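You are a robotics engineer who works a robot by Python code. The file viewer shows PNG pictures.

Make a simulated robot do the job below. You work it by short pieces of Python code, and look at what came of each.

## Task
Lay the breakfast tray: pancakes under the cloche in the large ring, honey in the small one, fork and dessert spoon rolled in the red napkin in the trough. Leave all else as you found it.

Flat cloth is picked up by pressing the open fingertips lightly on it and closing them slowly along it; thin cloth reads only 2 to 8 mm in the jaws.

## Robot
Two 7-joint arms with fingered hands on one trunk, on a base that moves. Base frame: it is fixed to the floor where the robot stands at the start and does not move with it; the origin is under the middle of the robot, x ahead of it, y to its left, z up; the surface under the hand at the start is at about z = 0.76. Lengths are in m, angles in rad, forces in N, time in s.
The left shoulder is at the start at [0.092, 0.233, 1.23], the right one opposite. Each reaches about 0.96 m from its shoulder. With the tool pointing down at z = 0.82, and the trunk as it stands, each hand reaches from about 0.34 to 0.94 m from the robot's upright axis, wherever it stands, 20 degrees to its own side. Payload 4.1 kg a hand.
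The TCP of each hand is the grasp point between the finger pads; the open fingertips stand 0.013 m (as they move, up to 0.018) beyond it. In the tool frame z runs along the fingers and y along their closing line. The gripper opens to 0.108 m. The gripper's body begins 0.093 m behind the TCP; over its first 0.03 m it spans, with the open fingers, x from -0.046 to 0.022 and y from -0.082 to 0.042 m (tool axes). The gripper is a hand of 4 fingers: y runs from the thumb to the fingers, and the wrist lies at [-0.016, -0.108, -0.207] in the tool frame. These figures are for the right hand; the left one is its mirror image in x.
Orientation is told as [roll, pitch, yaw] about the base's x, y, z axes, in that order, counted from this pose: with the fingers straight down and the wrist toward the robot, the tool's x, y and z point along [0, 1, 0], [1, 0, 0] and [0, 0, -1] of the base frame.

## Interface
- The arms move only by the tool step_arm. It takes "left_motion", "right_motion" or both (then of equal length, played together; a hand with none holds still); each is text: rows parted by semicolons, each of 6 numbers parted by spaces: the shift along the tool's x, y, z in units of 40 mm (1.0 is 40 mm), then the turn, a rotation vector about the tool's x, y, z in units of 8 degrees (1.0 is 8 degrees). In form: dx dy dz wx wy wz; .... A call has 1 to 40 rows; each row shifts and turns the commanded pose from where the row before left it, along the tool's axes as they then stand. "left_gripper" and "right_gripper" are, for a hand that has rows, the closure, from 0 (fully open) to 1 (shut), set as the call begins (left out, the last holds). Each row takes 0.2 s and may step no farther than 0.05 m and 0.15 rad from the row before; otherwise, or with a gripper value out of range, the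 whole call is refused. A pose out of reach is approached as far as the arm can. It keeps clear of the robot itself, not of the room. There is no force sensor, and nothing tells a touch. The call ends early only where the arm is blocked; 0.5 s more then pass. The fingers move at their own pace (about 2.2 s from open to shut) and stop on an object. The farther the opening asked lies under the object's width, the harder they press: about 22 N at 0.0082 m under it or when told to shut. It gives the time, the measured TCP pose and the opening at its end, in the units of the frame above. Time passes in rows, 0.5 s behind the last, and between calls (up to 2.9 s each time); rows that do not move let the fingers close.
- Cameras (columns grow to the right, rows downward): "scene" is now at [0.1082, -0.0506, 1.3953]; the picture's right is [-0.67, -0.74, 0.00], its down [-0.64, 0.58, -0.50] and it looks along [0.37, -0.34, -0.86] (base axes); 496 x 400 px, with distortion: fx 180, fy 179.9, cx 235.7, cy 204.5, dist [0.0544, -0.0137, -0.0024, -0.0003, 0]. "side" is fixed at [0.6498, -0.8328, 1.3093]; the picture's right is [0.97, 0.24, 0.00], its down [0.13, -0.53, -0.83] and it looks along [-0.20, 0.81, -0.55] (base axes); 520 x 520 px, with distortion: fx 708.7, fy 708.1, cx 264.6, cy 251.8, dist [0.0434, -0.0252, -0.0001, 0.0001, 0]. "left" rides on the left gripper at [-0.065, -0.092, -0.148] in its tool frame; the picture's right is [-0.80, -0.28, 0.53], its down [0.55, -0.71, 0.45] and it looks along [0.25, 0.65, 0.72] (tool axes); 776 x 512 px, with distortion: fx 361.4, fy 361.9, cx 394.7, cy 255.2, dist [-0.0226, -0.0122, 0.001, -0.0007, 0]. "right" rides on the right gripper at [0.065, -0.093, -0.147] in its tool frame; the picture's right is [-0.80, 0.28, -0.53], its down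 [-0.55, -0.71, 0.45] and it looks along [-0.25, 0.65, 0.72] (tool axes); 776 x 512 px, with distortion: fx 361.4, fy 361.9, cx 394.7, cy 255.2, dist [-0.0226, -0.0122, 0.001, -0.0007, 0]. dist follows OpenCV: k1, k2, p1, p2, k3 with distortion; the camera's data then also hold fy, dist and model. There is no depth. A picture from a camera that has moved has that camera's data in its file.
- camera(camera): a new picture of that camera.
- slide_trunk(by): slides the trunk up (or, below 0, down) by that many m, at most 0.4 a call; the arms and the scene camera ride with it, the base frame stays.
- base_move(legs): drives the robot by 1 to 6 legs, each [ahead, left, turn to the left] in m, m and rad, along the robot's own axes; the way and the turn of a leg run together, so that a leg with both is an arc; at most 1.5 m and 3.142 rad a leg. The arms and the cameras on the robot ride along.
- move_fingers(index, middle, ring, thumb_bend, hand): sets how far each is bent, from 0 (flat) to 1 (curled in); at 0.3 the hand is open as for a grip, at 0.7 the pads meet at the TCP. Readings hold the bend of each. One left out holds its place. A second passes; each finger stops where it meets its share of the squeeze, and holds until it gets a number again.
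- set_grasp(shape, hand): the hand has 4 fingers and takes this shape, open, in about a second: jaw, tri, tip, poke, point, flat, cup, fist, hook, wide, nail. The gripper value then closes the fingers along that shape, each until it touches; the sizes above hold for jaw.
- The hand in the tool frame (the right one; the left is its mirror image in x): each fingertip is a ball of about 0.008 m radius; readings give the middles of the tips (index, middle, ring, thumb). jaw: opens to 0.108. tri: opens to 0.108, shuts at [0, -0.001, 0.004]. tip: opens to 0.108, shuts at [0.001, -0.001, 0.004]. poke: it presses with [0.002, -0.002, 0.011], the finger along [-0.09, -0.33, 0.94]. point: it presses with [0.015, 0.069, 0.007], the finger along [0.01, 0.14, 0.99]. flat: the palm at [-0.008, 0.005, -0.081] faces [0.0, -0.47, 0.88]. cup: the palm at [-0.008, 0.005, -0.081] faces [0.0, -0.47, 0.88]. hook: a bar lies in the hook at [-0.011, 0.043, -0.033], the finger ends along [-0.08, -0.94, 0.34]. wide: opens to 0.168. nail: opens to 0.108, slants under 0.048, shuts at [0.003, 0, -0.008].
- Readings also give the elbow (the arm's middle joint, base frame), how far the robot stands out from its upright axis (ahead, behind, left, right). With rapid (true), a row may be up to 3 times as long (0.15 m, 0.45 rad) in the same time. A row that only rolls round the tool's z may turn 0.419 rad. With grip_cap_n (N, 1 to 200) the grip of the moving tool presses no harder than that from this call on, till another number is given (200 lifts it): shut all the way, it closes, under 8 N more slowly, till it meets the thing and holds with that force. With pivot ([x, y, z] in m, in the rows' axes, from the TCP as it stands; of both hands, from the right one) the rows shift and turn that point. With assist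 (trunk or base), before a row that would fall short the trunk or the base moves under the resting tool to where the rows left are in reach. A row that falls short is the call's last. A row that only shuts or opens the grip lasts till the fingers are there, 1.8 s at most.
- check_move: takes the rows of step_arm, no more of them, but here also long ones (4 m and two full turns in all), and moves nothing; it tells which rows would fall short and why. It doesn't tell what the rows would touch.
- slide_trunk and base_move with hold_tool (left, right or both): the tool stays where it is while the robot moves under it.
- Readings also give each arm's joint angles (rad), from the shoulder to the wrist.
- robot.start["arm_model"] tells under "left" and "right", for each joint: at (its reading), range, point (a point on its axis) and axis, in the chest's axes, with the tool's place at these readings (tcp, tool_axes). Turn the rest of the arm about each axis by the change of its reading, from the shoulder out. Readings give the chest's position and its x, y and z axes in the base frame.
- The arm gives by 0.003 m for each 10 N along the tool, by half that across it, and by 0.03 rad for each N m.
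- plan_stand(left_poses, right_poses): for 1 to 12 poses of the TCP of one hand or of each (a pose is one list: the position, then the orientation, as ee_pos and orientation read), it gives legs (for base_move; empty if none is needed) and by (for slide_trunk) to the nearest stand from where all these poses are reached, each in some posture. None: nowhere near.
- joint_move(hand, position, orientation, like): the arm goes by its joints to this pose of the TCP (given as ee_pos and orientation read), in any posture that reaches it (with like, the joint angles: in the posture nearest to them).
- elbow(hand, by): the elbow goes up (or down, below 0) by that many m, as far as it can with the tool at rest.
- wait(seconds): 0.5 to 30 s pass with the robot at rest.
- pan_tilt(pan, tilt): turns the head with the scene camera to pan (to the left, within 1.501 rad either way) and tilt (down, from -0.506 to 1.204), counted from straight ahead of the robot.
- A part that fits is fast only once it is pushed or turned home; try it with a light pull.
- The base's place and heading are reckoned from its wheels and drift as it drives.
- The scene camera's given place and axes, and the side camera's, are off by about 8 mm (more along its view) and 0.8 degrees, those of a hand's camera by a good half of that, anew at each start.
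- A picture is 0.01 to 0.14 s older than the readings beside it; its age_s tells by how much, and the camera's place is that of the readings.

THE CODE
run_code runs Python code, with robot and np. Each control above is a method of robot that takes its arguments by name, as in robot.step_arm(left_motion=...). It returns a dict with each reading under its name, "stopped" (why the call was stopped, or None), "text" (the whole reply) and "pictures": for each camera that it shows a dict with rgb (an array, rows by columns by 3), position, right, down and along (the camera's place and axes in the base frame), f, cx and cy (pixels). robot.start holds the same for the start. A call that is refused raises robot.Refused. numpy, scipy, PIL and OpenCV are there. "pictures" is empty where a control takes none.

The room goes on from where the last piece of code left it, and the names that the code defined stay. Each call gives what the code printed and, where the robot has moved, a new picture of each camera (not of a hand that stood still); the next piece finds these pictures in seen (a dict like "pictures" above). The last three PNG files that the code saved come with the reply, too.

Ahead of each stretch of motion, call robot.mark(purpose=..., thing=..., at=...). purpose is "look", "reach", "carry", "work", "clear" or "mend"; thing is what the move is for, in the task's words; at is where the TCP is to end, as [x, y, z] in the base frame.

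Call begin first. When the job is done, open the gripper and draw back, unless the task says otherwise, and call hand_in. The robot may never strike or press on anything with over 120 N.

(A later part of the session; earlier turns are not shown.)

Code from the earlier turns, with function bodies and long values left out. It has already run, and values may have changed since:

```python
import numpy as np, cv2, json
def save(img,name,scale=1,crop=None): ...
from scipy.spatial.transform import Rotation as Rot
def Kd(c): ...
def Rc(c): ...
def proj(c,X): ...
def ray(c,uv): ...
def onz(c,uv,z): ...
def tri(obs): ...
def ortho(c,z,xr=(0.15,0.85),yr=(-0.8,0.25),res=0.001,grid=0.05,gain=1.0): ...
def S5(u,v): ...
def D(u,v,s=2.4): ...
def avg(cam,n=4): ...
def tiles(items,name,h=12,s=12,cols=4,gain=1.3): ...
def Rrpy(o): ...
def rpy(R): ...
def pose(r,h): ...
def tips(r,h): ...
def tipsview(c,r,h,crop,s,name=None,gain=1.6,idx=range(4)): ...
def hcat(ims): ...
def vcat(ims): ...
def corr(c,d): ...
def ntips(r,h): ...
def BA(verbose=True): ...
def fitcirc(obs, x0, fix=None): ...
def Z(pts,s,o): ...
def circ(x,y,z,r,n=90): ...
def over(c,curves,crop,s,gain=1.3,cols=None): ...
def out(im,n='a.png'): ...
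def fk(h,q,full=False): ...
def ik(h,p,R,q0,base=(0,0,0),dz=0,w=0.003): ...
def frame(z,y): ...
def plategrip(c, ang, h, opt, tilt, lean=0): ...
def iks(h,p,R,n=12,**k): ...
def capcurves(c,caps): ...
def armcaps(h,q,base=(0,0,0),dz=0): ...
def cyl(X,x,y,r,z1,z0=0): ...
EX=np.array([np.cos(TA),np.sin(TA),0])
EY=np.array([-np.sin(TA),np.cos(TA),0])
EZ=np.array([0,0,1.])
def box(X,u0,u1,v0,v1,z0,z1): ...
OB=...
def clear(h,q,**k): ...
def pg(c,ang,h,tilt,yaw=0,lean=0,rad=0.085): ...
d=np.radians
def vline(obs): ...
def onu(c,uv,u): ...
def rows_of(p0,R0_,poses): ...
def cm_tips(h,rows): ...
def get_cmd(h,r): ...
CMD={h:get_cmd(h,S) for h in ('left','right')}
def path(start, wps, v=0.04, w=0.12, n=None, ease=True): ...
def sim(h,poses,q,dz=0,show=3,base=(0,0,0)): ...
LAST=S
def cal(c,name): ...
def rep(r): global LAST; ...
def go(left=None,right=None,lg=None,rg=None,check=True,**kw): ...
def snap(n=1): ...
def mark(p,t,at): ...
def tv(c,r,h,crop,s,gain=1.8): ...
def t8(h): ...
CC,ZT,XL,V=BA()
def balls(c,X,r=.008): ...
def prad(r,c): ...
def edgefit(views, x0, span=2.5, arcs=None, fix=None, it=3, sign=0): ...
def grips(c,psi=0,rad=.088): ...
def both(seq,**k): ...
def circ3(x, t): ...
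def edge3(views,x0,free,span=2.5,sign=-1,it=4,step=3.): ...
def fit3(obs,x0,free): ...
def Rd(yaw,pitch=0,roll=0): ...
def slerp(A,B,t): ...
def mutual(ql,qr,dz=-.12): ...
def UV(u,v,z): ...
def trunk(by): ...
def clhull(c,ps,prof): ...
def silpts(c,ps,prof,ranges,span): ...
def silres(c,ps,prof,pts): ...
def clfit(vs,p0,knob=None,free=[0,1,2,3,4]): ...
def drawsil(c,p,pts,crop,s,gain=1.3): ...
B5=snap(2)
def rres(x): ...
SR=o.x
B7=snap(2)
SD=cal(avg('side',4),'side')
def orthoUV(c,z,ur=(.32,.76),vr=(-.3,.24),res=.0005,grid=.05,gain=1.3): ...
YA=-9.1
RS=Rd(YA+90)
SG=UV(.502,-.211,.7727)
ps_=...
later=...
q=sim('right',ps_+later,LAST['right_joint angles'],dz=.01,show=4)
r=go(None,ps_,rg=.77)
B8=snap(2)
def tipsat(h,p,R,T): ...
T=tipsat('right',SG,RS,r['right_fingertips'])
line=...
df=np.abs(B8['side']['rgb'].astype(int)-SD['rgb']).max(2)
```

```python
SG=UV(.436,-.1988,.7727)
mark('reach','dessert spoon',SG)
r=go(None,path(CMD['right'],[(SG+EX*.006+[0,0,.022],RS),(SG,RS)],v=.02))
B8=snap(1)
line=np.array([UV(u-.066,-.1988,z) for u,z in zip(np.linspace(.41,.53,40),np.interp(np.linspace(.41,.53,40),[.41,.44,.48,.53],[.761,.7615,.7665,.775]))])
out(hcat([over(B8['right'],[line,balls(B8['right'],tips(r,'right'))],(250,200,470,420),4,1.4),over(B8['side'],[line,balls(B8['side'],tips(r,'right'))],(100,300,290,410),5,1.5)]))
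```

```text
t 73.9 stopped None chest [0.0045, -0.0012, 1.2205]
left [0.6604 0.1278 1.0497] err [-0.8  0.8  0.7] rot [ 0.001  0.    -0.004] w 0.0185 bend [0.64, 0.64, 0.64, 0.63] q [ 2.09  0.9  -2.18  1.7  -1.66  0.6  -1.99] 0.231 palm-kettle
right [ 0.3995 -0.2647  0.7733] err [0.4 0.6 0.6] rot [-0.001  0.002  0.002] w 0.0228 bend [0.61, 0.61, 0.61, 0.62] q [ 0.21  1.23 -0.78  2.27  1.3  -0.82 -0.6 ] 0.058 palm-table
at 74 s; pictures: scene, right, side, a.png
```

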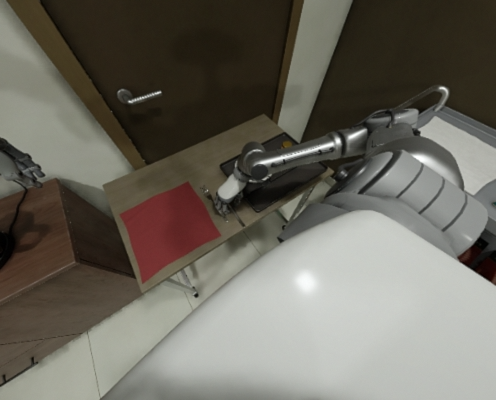

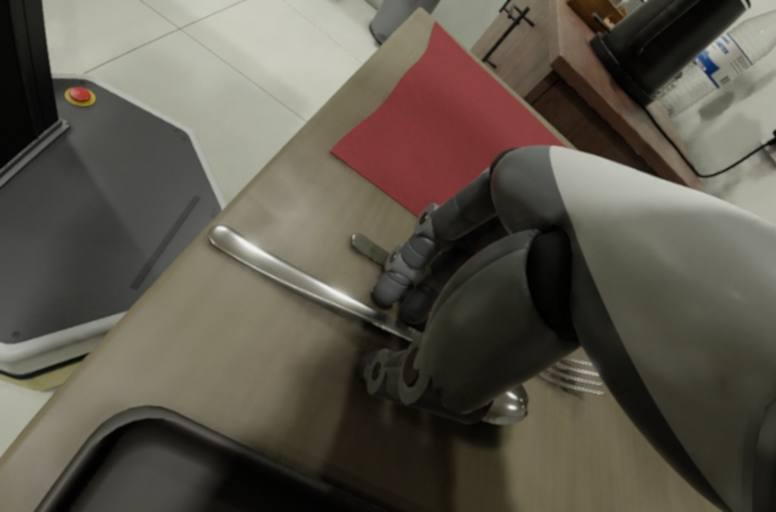

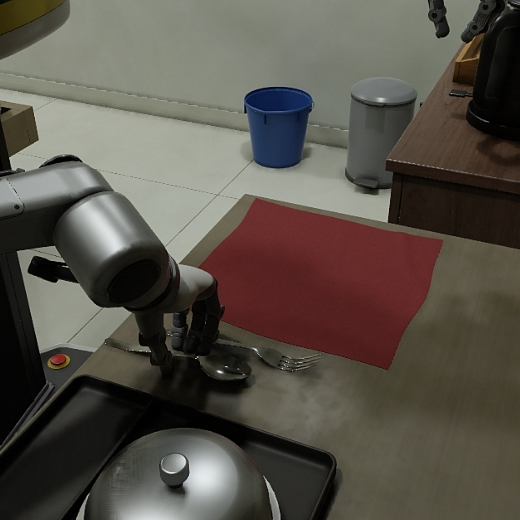

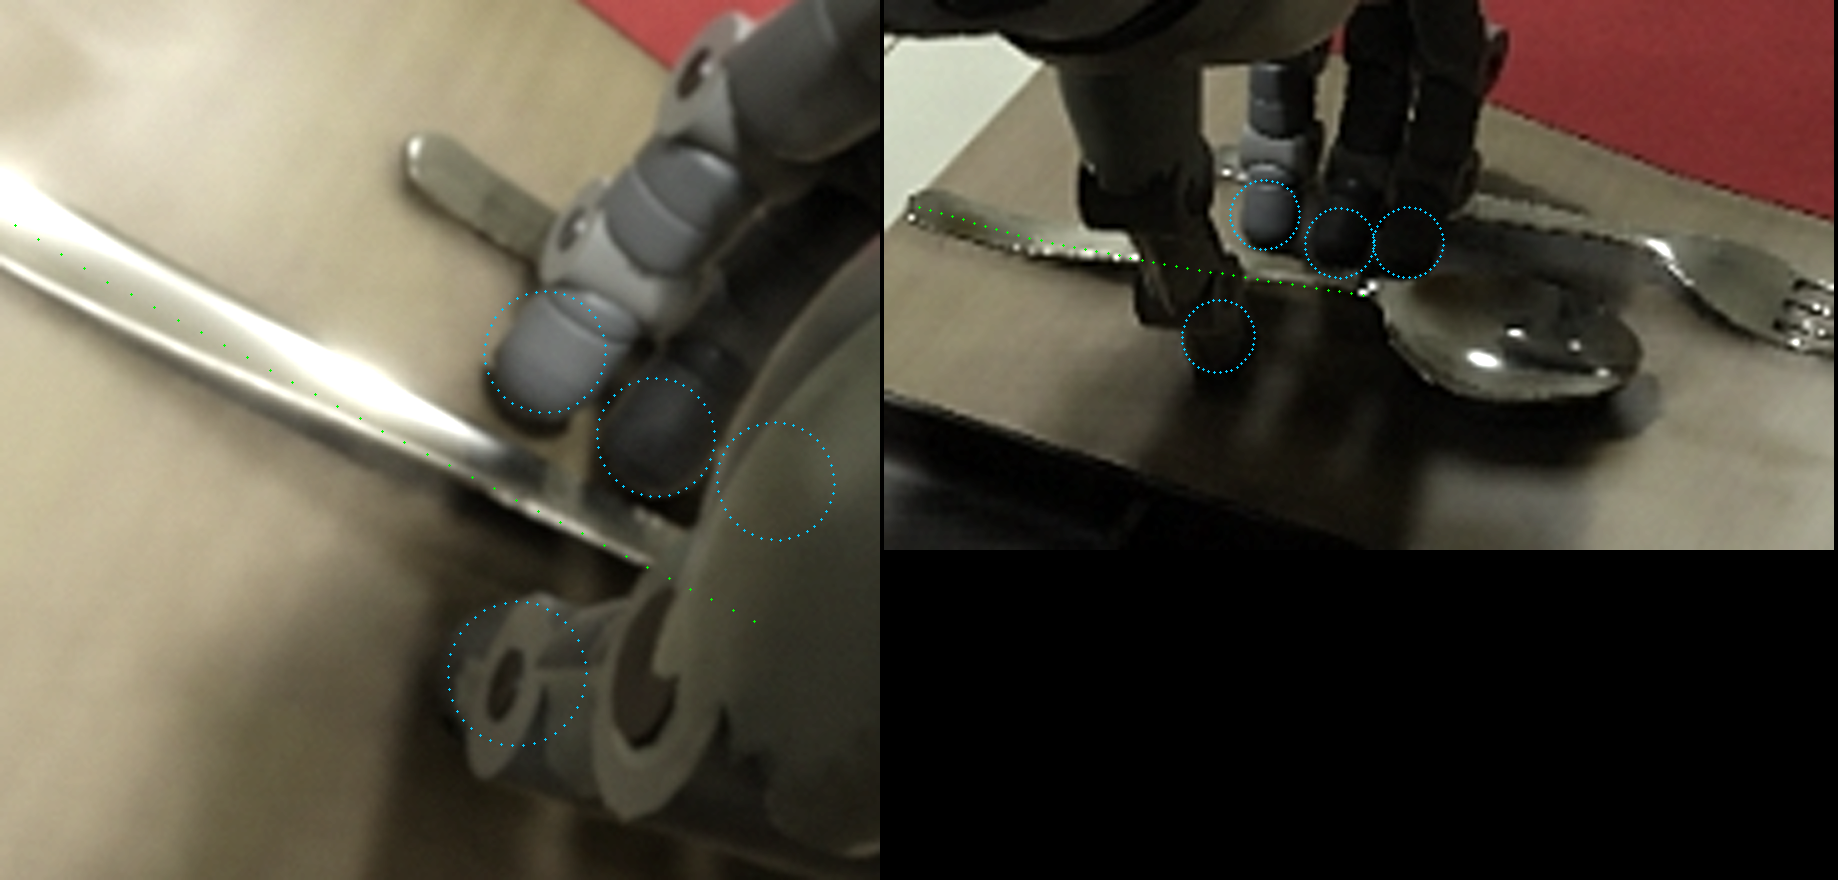

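```python
r=go(None,[CMD['right']],rg=1.0,grip_cap_n=8); print(r['right_fingertips'])
mark('carry','dessert spoon',UV(.568,.037,.776))
r=go(None,[(SG+[0,0,z],RS) for z in (.005,.013,.025,.04)]); print(r['right_fingertips'])
B8=snap(1)
out(hcat([over(B8['right'],[line+[0,0,.04],balls(B8['right'],tips(r,'right'))],(190,200,540,440),3,1.4),over(B8['side'],[line+[0,0,.04],balls(B8['side'],tips(r,'right'))],(90,280,290,410),4,1.5)]))
```

```text
t 74.6 stopped None chest [0.0046, -0.0013, 1.2204]
left [0.6604 0.1277 1.0496] err [-0.8  0.7  0.6] rot [ 0.001  0.    -0.004] w 0.0185 bend [0.64, 0.64, 0.64, 0.63] q [ 2.09  0.9  -2.18  1.7  -1.66  0.6  -1.99] 0.231 palm-kettle
right [ 0.3998 -0.2648  0.7736] err [0.7 0.5 0.9] rot [-0.003  0.     0.002] w 0.0081 bend [0.66, 0.67, 0.67, 0.67] q [ 0.21  1.23 -0.78  2.27  1.3  -0.82 -0.6 ] 0.059 palm-table
[[0.0093, 0.0118, 0.0053], [-0.0095, 0.0111, 0.0039], [-0.0273, 0.0122, 0.0009], [0.0001, -0.0137, 0.0041]]
t 76.1 stopped None chest [0.0049, -0.0014, 1.2204]
left [0.6606 0.1277 1.0496] err [-0.6  0.7  0.6] rot [ 0.001  0.    -0.004] w 0.0185 bend [0.64, 0.64, 0.64, 0.63] q [ 2.09  0.9  -2.18  1.7  -1.66  0.6  -1.99] 0.231 palm-kettle
right [ 0.4008 -0.2659  0.8142] err [ 1.7 -0.6  1.5] rot [-0.001  0.     0.002] w 0.0 bend [0.7, 0.71, 0.71, 0.71] q [ 0.24  1.3  -0.73  2.34  1.36 -0.84 -0.55] 0.099 palm-table
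[[0.0084, 0.006, 0.0045], [-0.0101, 0.0038, 0.0036], [-0.0267, 0.0033, 0.0001], [0.0021, -0.0065, 0.0025]]
at 76 s; pictures: scene, right, side, a.png
```

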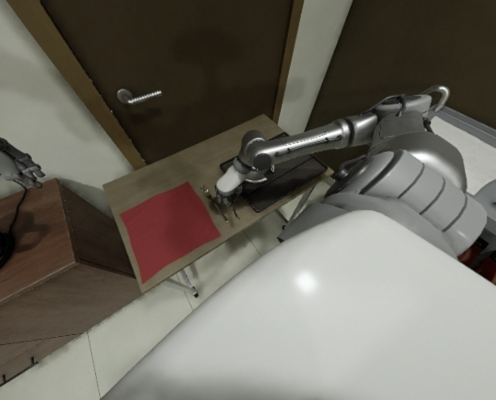

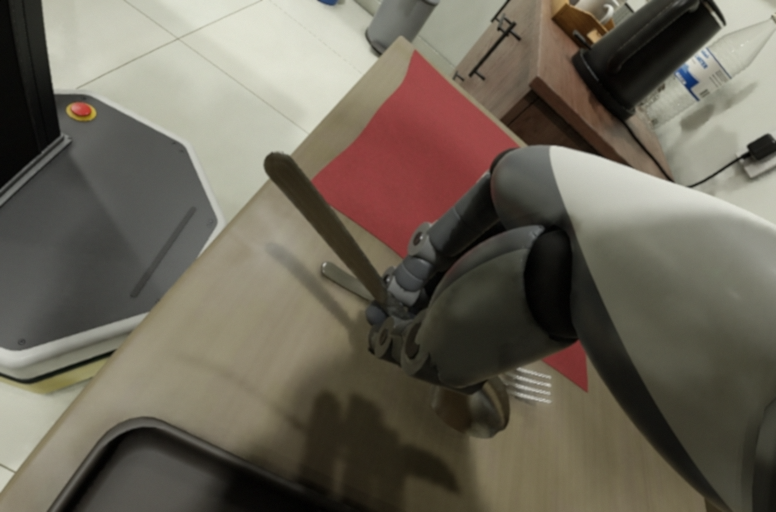

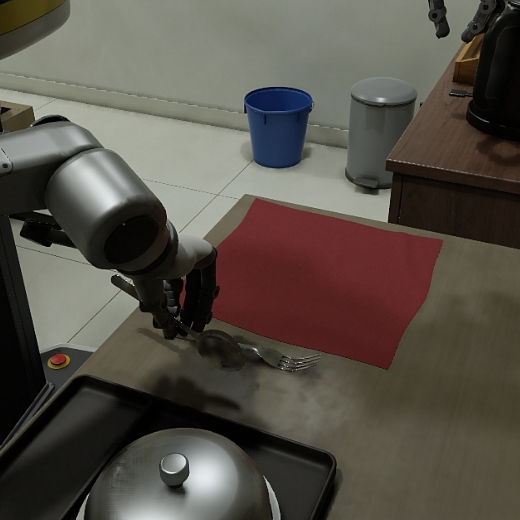

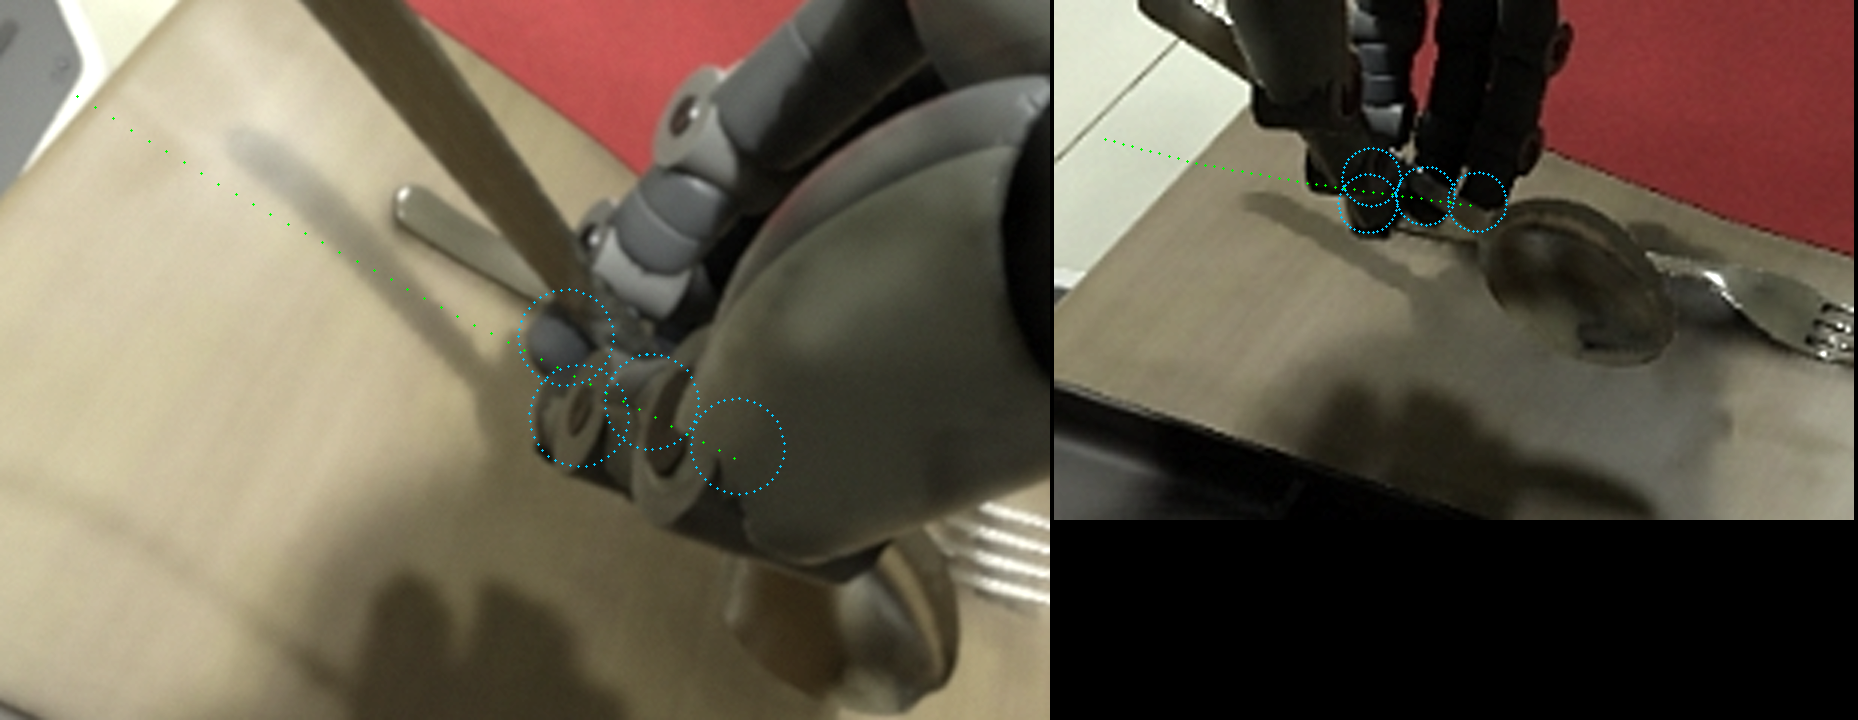

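```python
def uvz(X): return np.array([X@EX,X@EY,X[2]]).round(4)
out(vcat([over(B8['right'],[],(250,140,530,450),3,1.6),hcat([over(B8['side'],[],(100,265,260,380),7,2),over(B8['scene'],[],(205,185,250,225),16,1.8)])]))
e1,e=tri([(B8['right'],np.array([272,154.])),(B8['side'],np.array([112.5,277.]))]);print(uvz(e1),e)
e2,e=tri([(B8['right'],np.array([492,436.])),(B8['side'],np.array([244,364.]))]);print(uvz(e2),e,np.linalg.norm(e1-e2))
```

```text
[ 0.3469 -0.1746  0.8392] [array([-0.3,  0.3]), array([ 0.1, -0.1])]
[ 0.5281 -0.2106  0.7964] [array([ 3.5, -3.2]), array([-1.4,  2.1])] 0.18965174050411418
at 76 s; pictures: a.png
```

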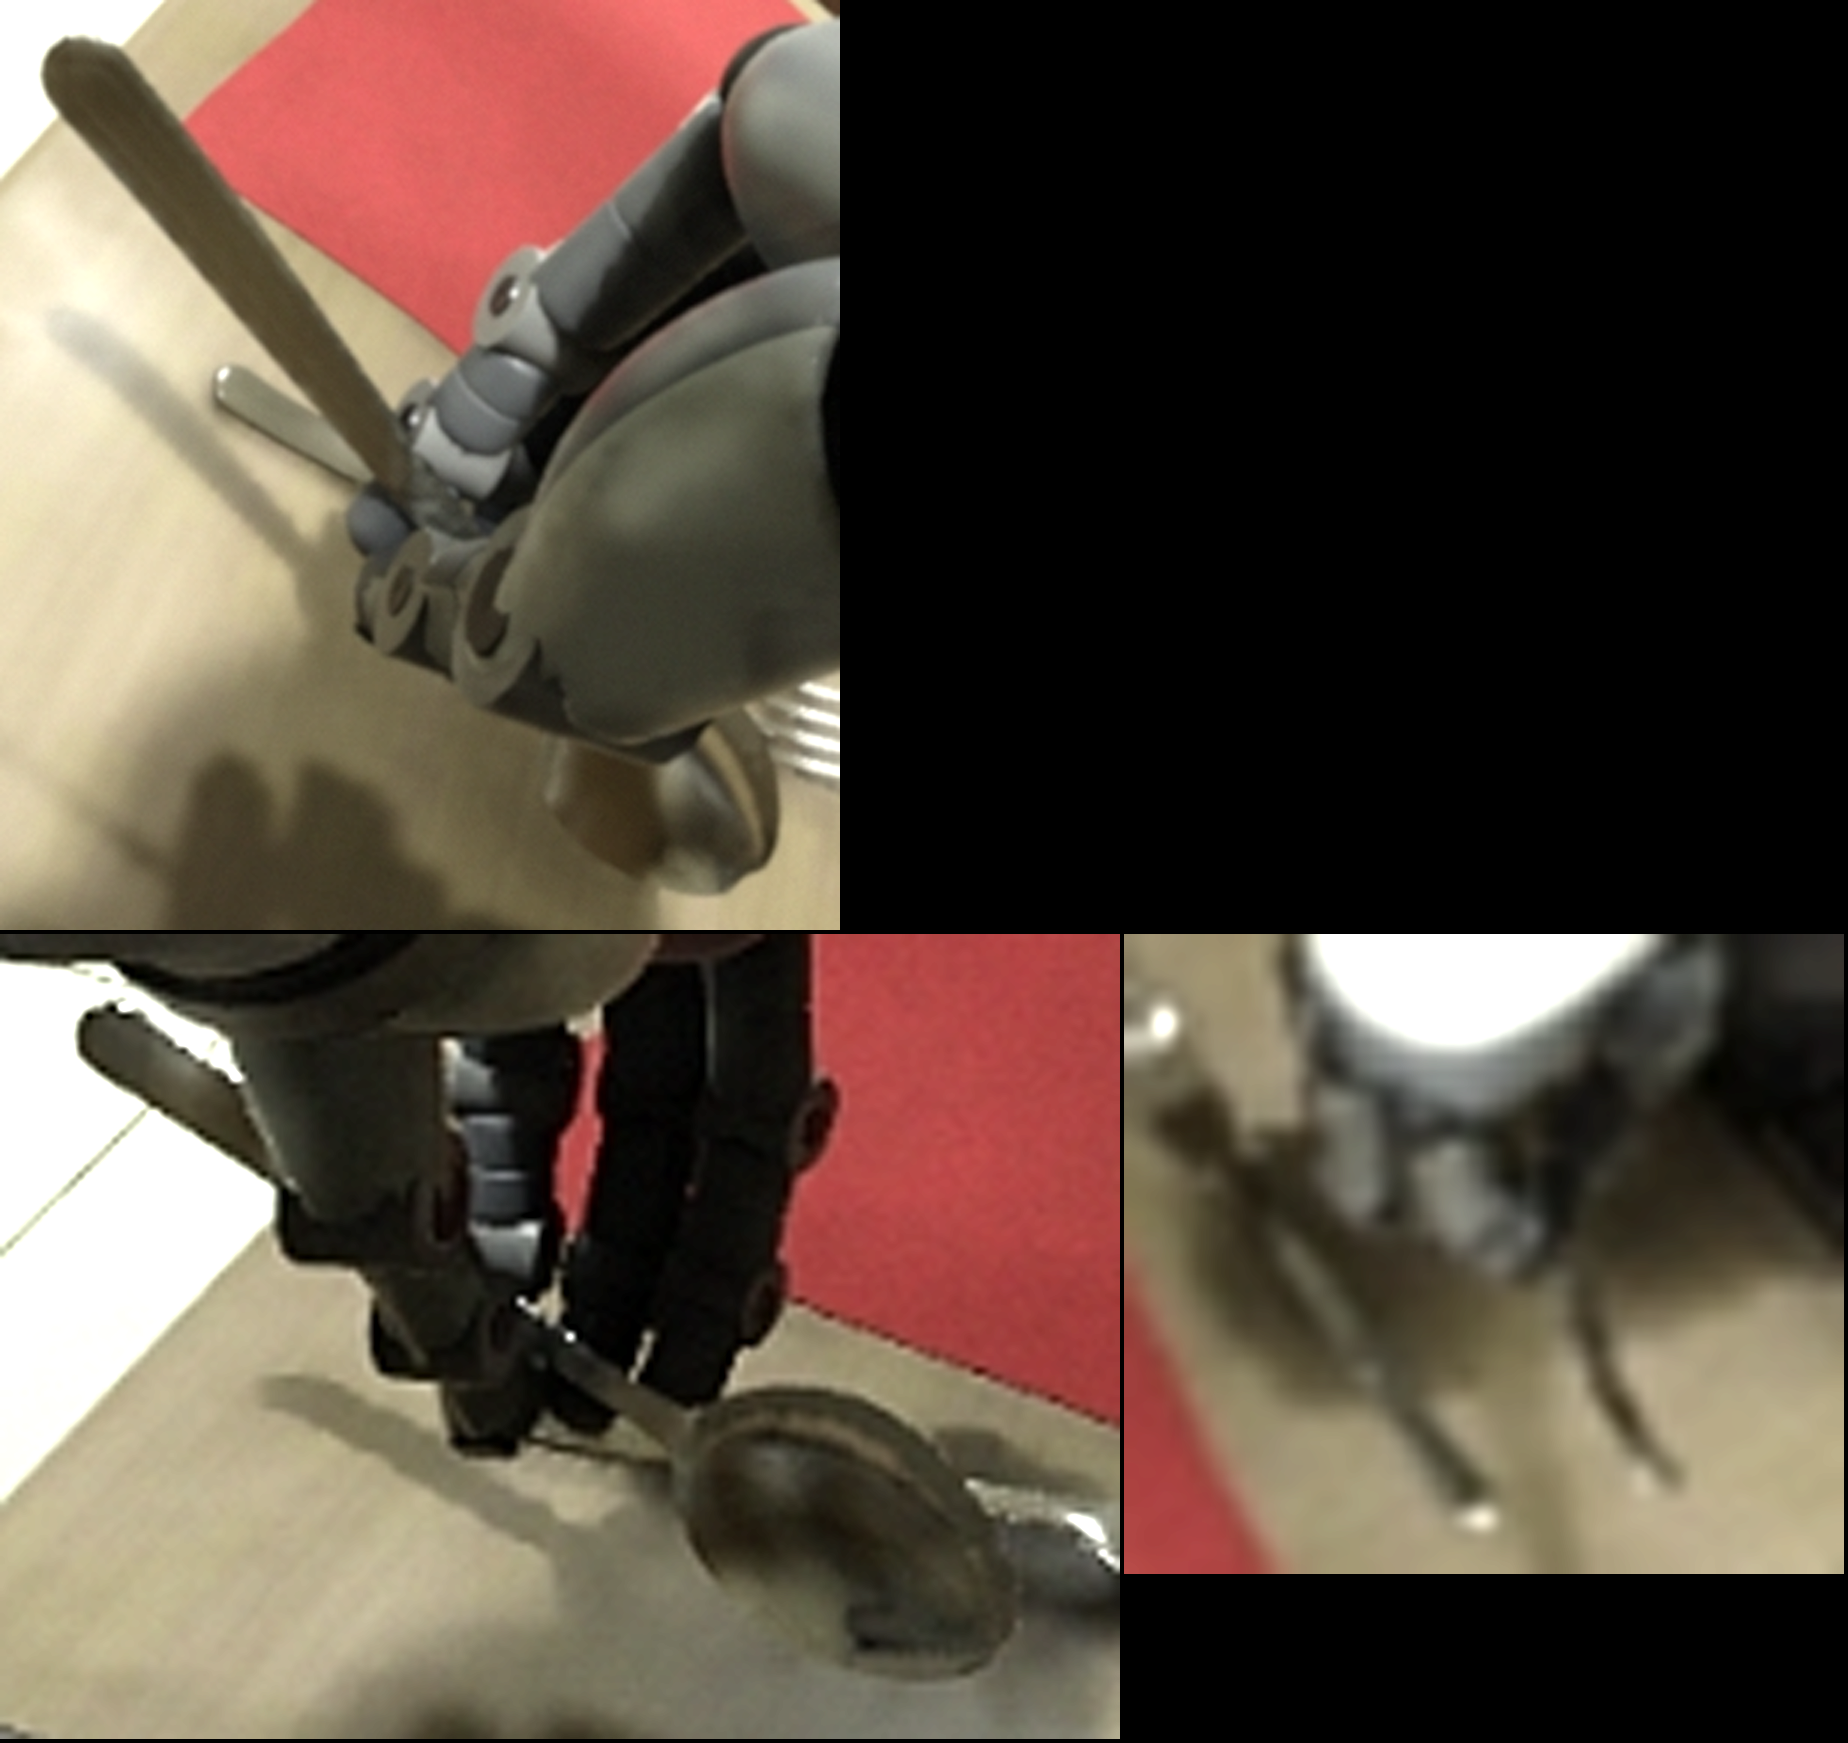

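```python
p,R=CMD['right']; a_t=R.T@(e2-e1);a_t/=np.linalg.norm(a_t); c_t=R.T@((e1+e2)/2-p); print(a_t,c_t)
def align(a_t,a_w,tilt):
    Rr=Rd(YA,tilt); v=Rr@a_t; ax=np.cross(v,a_w); return Rot.from_rotvec(ax/np.linalg.norm(ax)*np.arccos(v@a_w)).as_matrix()@Rr
aw=-EY*np.cos(d(4))-EZ*np.sin(d(4))
RP=align(a_t,aw,22); PP=UV(.562,.037,.7825)-RP@c_t; print(np.degrees(rpy(RP)),PP)
Tn=PP+np.array(LAST['right_fingertips'])@RP.T; print('tips z',Tn[:,2])
ps_=path(CMD['right'],[(UV(.45,-.17,.835),slerp(RS,RP,.12)),(UV(.53,-.02,.84),slerp(RS,RP,.7)),(PP+[0,0,.025],RP),(PP+[0,0,.008],RP)],v=.03,w=.11)
print(len(ps_),robot.check_move(right_motion=rows_of(*CMD['right'],ps_))['text'].split('\n')[0]); q=sim('right',ps_,LAST['right_joint angles'],dz=.01,show=4); print(mutual(LAST['left_joint angles'],q,.01))
```

```text
[-0.9555 -0.1901  0.2255] [-0.0015  0.0062 -0.0051]
[-4.5159 21.434   4.326 ] [ 0.5531 -0.0518  0.7799]
tips z [0.7729 0.7759 0.7806 0.7798]
15 every row is in reach
0 0.000 [ 0.25  1.27 -0.73  2.35  1.3  -0.86 -0.45] [ 0.16 -0.6   1.1 ] 0.102 palm-table
4 0.000 [ 0.4   0.98 -0.78  2.34  0.9  -1.2   0.22] [ 0.22 -0.54  1.02] 0.117 palm-table
8 0.000 [ 0.58  0.68 -0.88  2.17  0.69 -1.54  0.68] [ 0.3  -0.44  0.98] 0.116 upper-cloche
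12 0.000 [ 0.7   0.42 -0.94  1.88  0.57 -1.74  1.02] [ 0.35 -0.34  0.96] 0.089 palm-table
14 0.000 [ 0.69  0.39 -0.97  1.81  0.53 -1.72  1.07] [ 0.34 -0.33  0.96] 0.061 palm-table
(0.166, 'cam', 'j6')
at 76 s; pictures: scene, side
```

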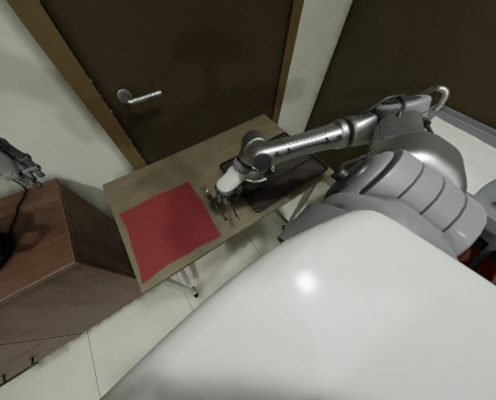

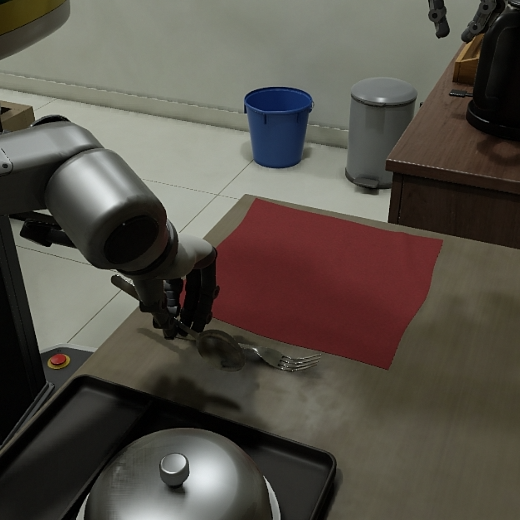

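```python
mark('carry','dessert spoon',PP)
r=go(None,ps_); print(r['right_fingertips'])
B9=snap(1); p,R=CMD['right']
ax_=np.linspace(-.095,.095,40)[:,None]*(R@a_t)+p+R@c_t
out(hcat([over(B9['right'],[ax_],(250,140,530,450),3,1.6),over(B9['side'],[ax_],(260,200,420,340),6,1.6)]))
```

```text
t 80.4 stopped None chest [0.0051, 0.0009, 1.2211]
left [0.6592 0.1283 1.0501] err [-2.   1.3  1.1] rot [ 0.001  0.    -0.004] w 0.0185 bend [0.64, 0.64, 0.64, 0.63] q [ 2.09  0.9  -2.18  1.7  -1.66  0.6  -1.98] 0.231 palm-kettle
right [ 0.5526 -0.0519  0.7879] err [-0.5 -0.1 -0. ] rot [-0.004  0.002 -0.001] w 0.0 bend [0.7, 0.71, 0.71, 0.72] q [ 0.69  0.4  -0.98  1.83  0.52 -1.73  1.08] 0.066 palm-table
[[0.0082, 0.0048, 0.0038], [-0.0103, 0.0029, 0.0033], [-0.0289, 0.003, 0.0002], [0.0024, -0.0055, 0.0022]]
at 80 s; pictures: scene, right, side, a.png
```

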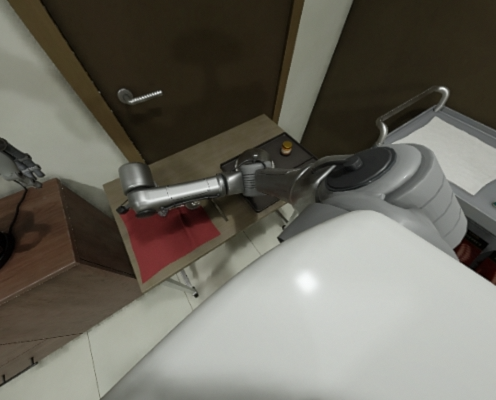

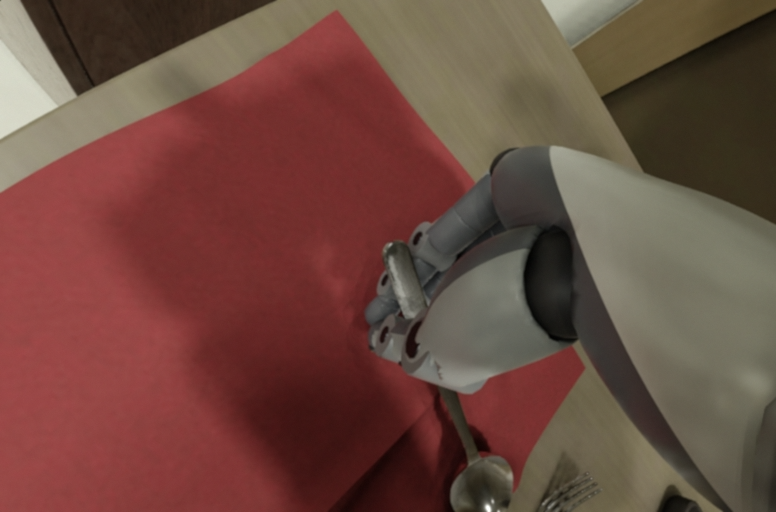

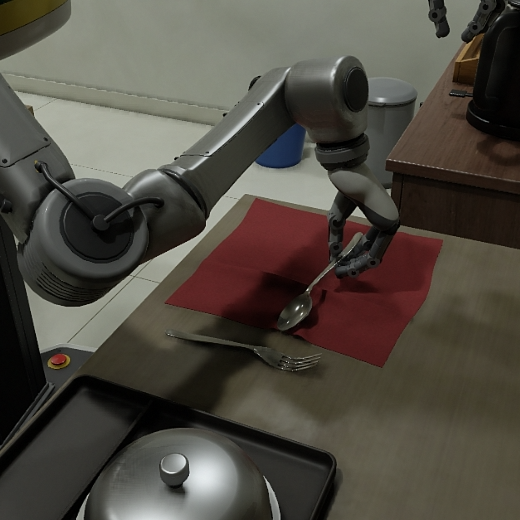

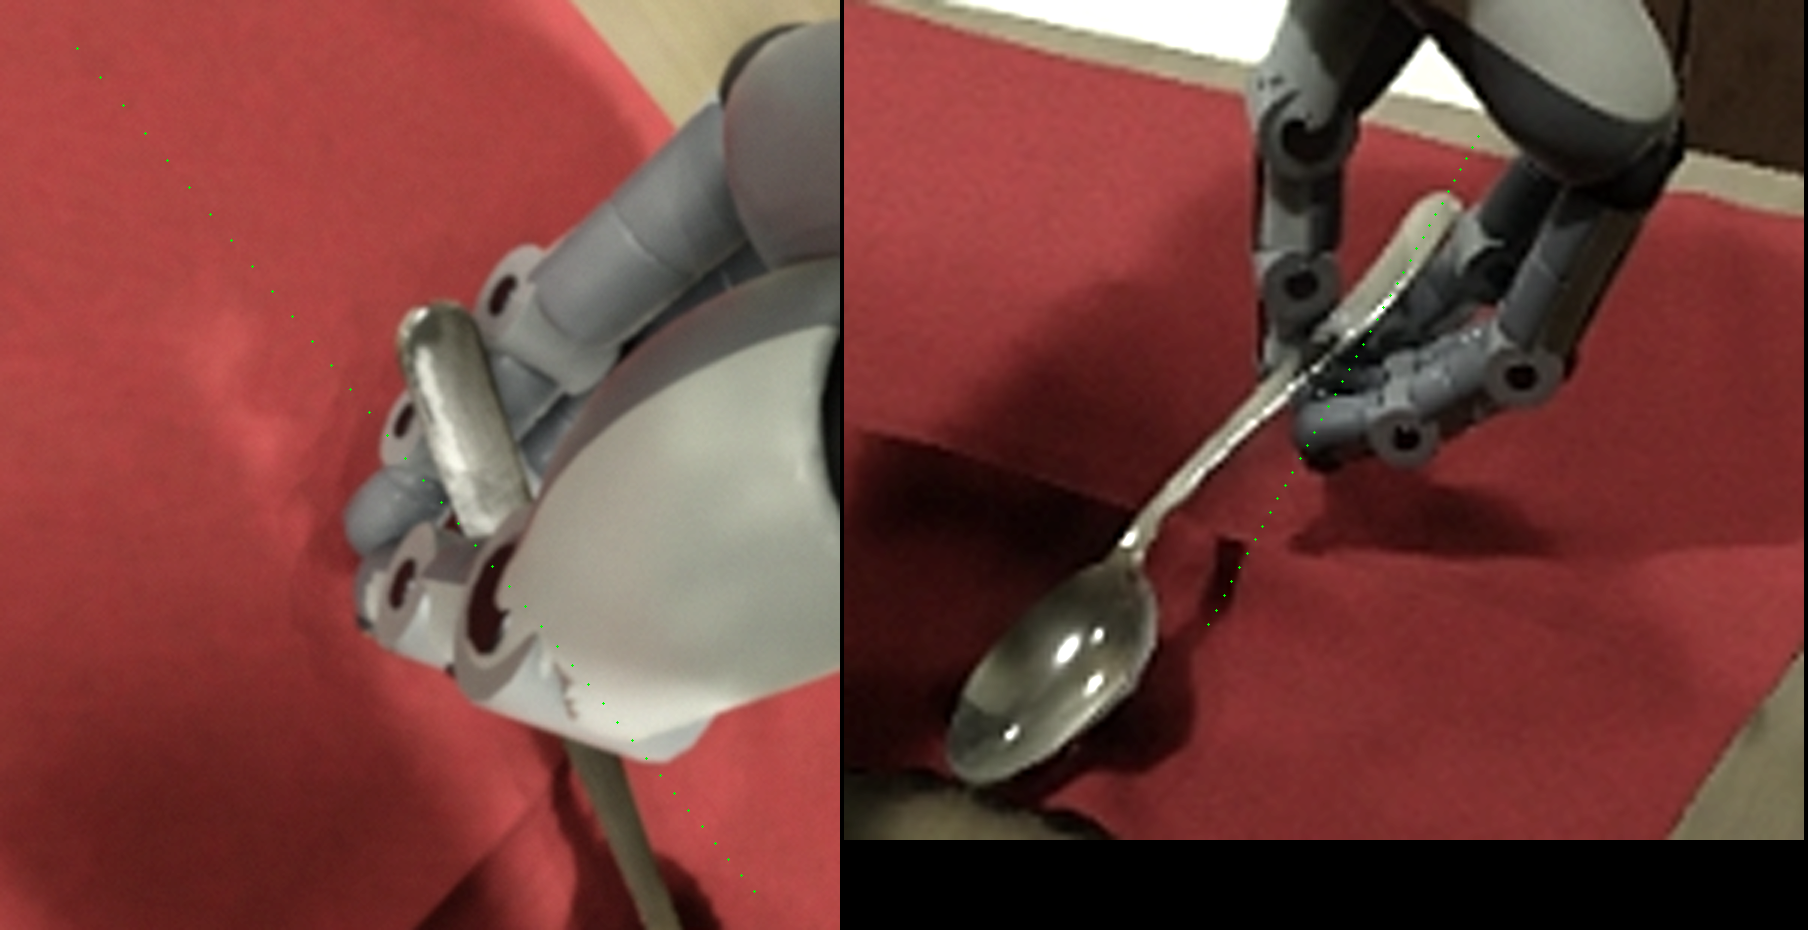

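```python
e1,e=tri([(B9['right'],Z([(432,302)],3,(250,140))[0]),(B9['side'],Z([(1445-844,195)],6,(260,200))[0])]);print('end',uvz(e1),e)
e3,e=tri([(B9['right'],np.array([474,458.])),(B9['side'],Z([(1128-844,555)],6,(260,200))[0])]);print('neck',uvz(e3),e)
dd=(e3-e1)/np.linalg.norm(e3-e1); print(np.linalg.norm(e3-e1),uvz(e1+dd*.188), 'tip on z .772',uvz(onz(B9['side'],Z([(968-844,778)],6,(260,200)),.772)[0]))
print('tcp',uvz(CMD['right'][0]))
out(hcat([orthoUV(B9['side'],.762,res=.0006),orthoUV(B9['right'],.762,res=.0006)]))
out(over(B9['side'],[],(150,190,450,380),5,1.7),'b.png')
```

```text
end [0.5706 0.0739 0.8154] [array([-0.7,  1.4]), array([ 0.5, -0.1])]
neck [ 0.541  -0.0466  0.7877] [array([-0.4,  1.1]), array([0.5, 0.1])]
0.12716024520686933 [ 0.5268 -0.1043  0.7745] tip on z .772 [ 0.5304 -0.1095  0.772 ]
tcp [0.5543 0.0363 0.7879]
at 80 s; pictures: a.png, b.png
```

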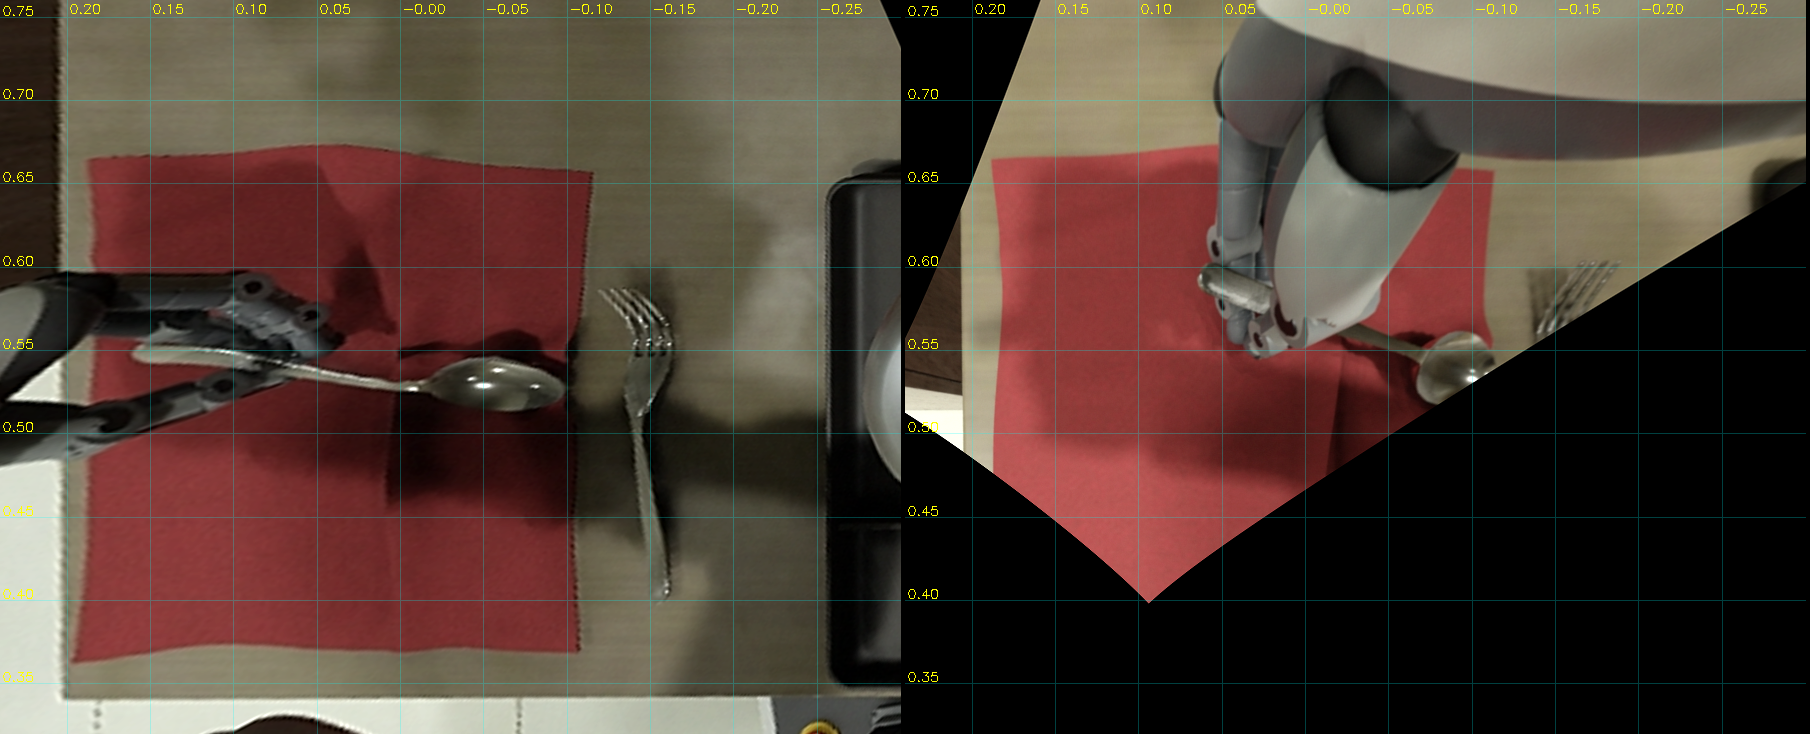

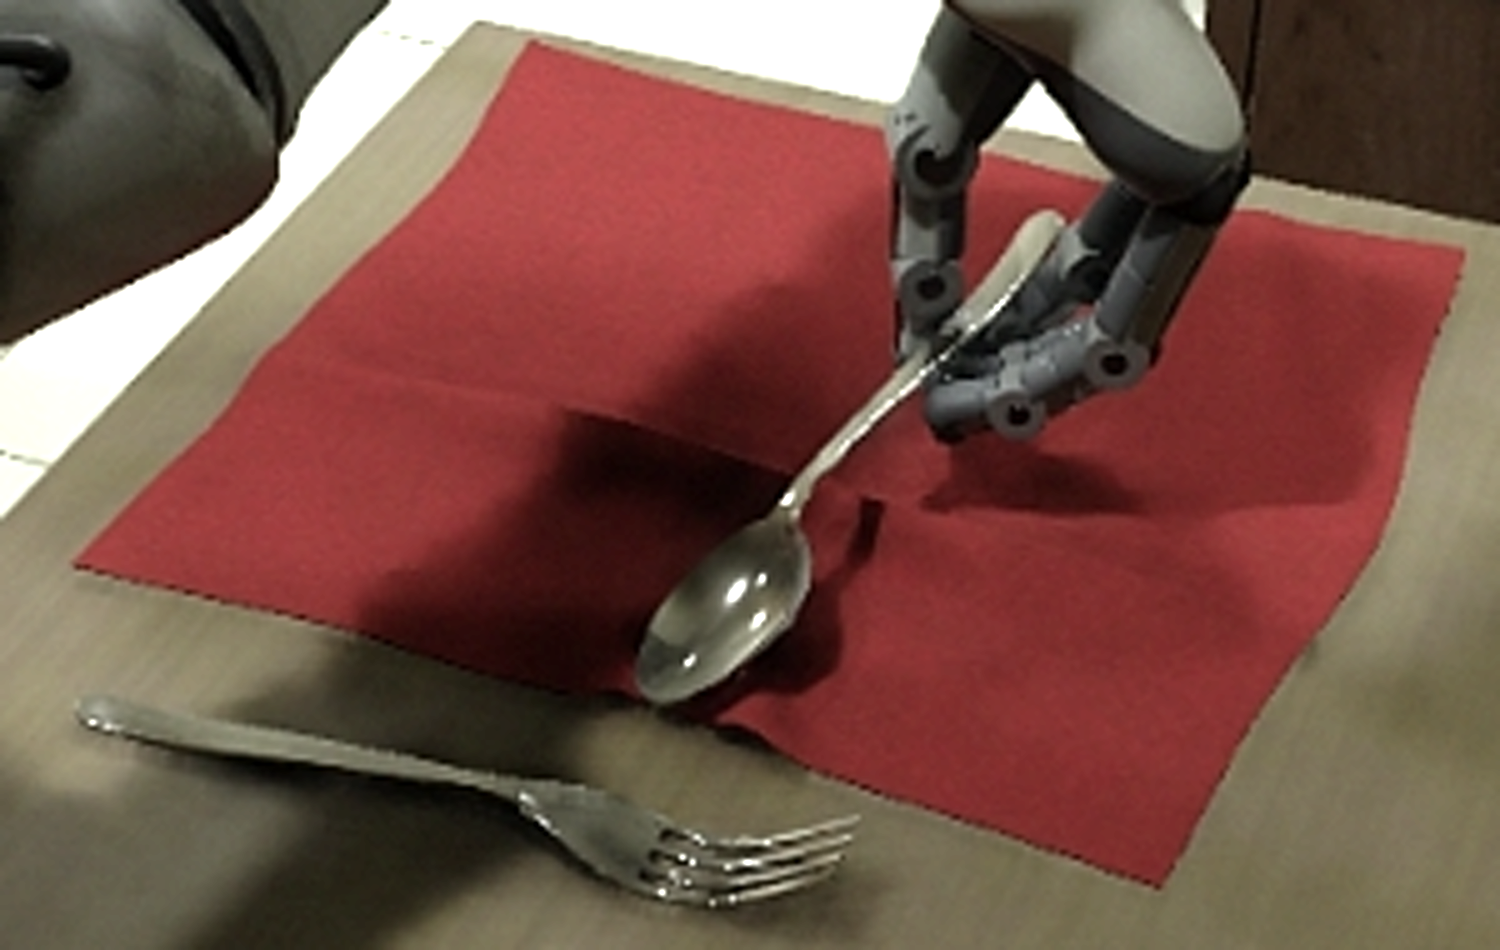

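```python
R1_=slerp(RP,Rd(YA),.6); p1=UV(.540,.036,.778)
mark('mend','dessert spoon',p1)
r=go(None,path(CMD['right'],[(p1,R1_)],n=4))
r=go(None,[CMD['right']]*2+[(p1+[0,0,.008],R1_),(UV(.538,.01,.805),slerp(R1_,Rd(YA),.6)),(UV(.536,-.02,.815),Rd(YA))],rg=.68)
r=robot.set_grasp(shape='nail',hand='right'); rep(r); print(r['right_fingertips'])
B9=snap(1)
out(hcat([orthoUV(B9['side'],.765,ur=(.44,.66),vr=(-.16,.14),res=.0004,grid=.02),orthoUV(B9['right'],.765,ur=(.44,.66),vr=(-.16,.14),res=.0004,grid=.02)]))
out(over(B9['side'],[],(220,190,450,380),6,1.7),'b.png')
```

```text
t 81.8 stopped None chest [0.0042, 0.0007, 1.219]
left [0.6593 0.1283 1.05  ] err [-1.9  1.3  1. ] rot [ 0.001  0.    -0.004] w 0.0185 bend [0.64, 0.64, 0.64, 0.63] q [ 2.09  0.9  -2.18  1.7  -1.66  0.6  -1.99] 0.232 palm-kettle
right [ 0.5392 -0.0487  0.776 ] err [ 0.3  1.2 -2. ] rot [ 0.003  0.001 -0.003] w 0.0 bend [0.7, 0.71, 0.71, 0.72] q [ 0.58  0.41 -1.06  1.93  0.21 -1.68  1.29] 0.06 palm-table
t 84.3 stopped None chest [0.0042, 0.0008, 1.2191]
left [0.6596 0.1284 1.0496] err [-1.6  1.4  0.6] rot [ 0.001  0.002 -0.004] w 0.0185 bend [0.64, 0.64, 0.64, 0.63] q [ 2.09  0.9  -2.18  1.7  -1.66  0.6  -1.99] 0.232 palm-kettle
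right [ 0.5239 -0.1032  0.8124] err [-2.2  1.3 -2.6] rot [0.001 0.002 0.002] w 0.0336 bend [0.57, 0.57, 0.57, 0.58] q [ 0.48  0.53 -1.03  2.13  0.04 -1.72  1.36] 0.087 upper-tray
t 85.2 stopped None chest [0.0037, 0.0004, 1.2191]
left [0.6591 0.128  1.0501] err [-2.1  1.   1.1] rot [ 0.001  0.    -0.004] w 0.0185 bend [0.64, 0.64, 0.64, 0.63] q [ 2.09  0.9  -2.18  1.7  -1.66  0.6  -1.99] 0.231 palm-kettle
right [ 0.5234 -0.1033  0.8127] err [-2.7  1.2 -2.3] rot [0.001 0.002 0.002] w 0.1005 bend [0.31, 0.91, 0.93, 0.31] q [ 0.48  0.53 -1.03  2.13  0.04 -1.73  1.36] 0.087 upper-tray
[[-0.0005, 0.0602, 0.0029], [-0.0099, -0.0048, -0.0466], [-0.0276, -0.0086, -0.0562], [-0.0075, -0.0602, 0.0022]]
at 85 s; pictures: scene, right, side, a.png, b.png
```

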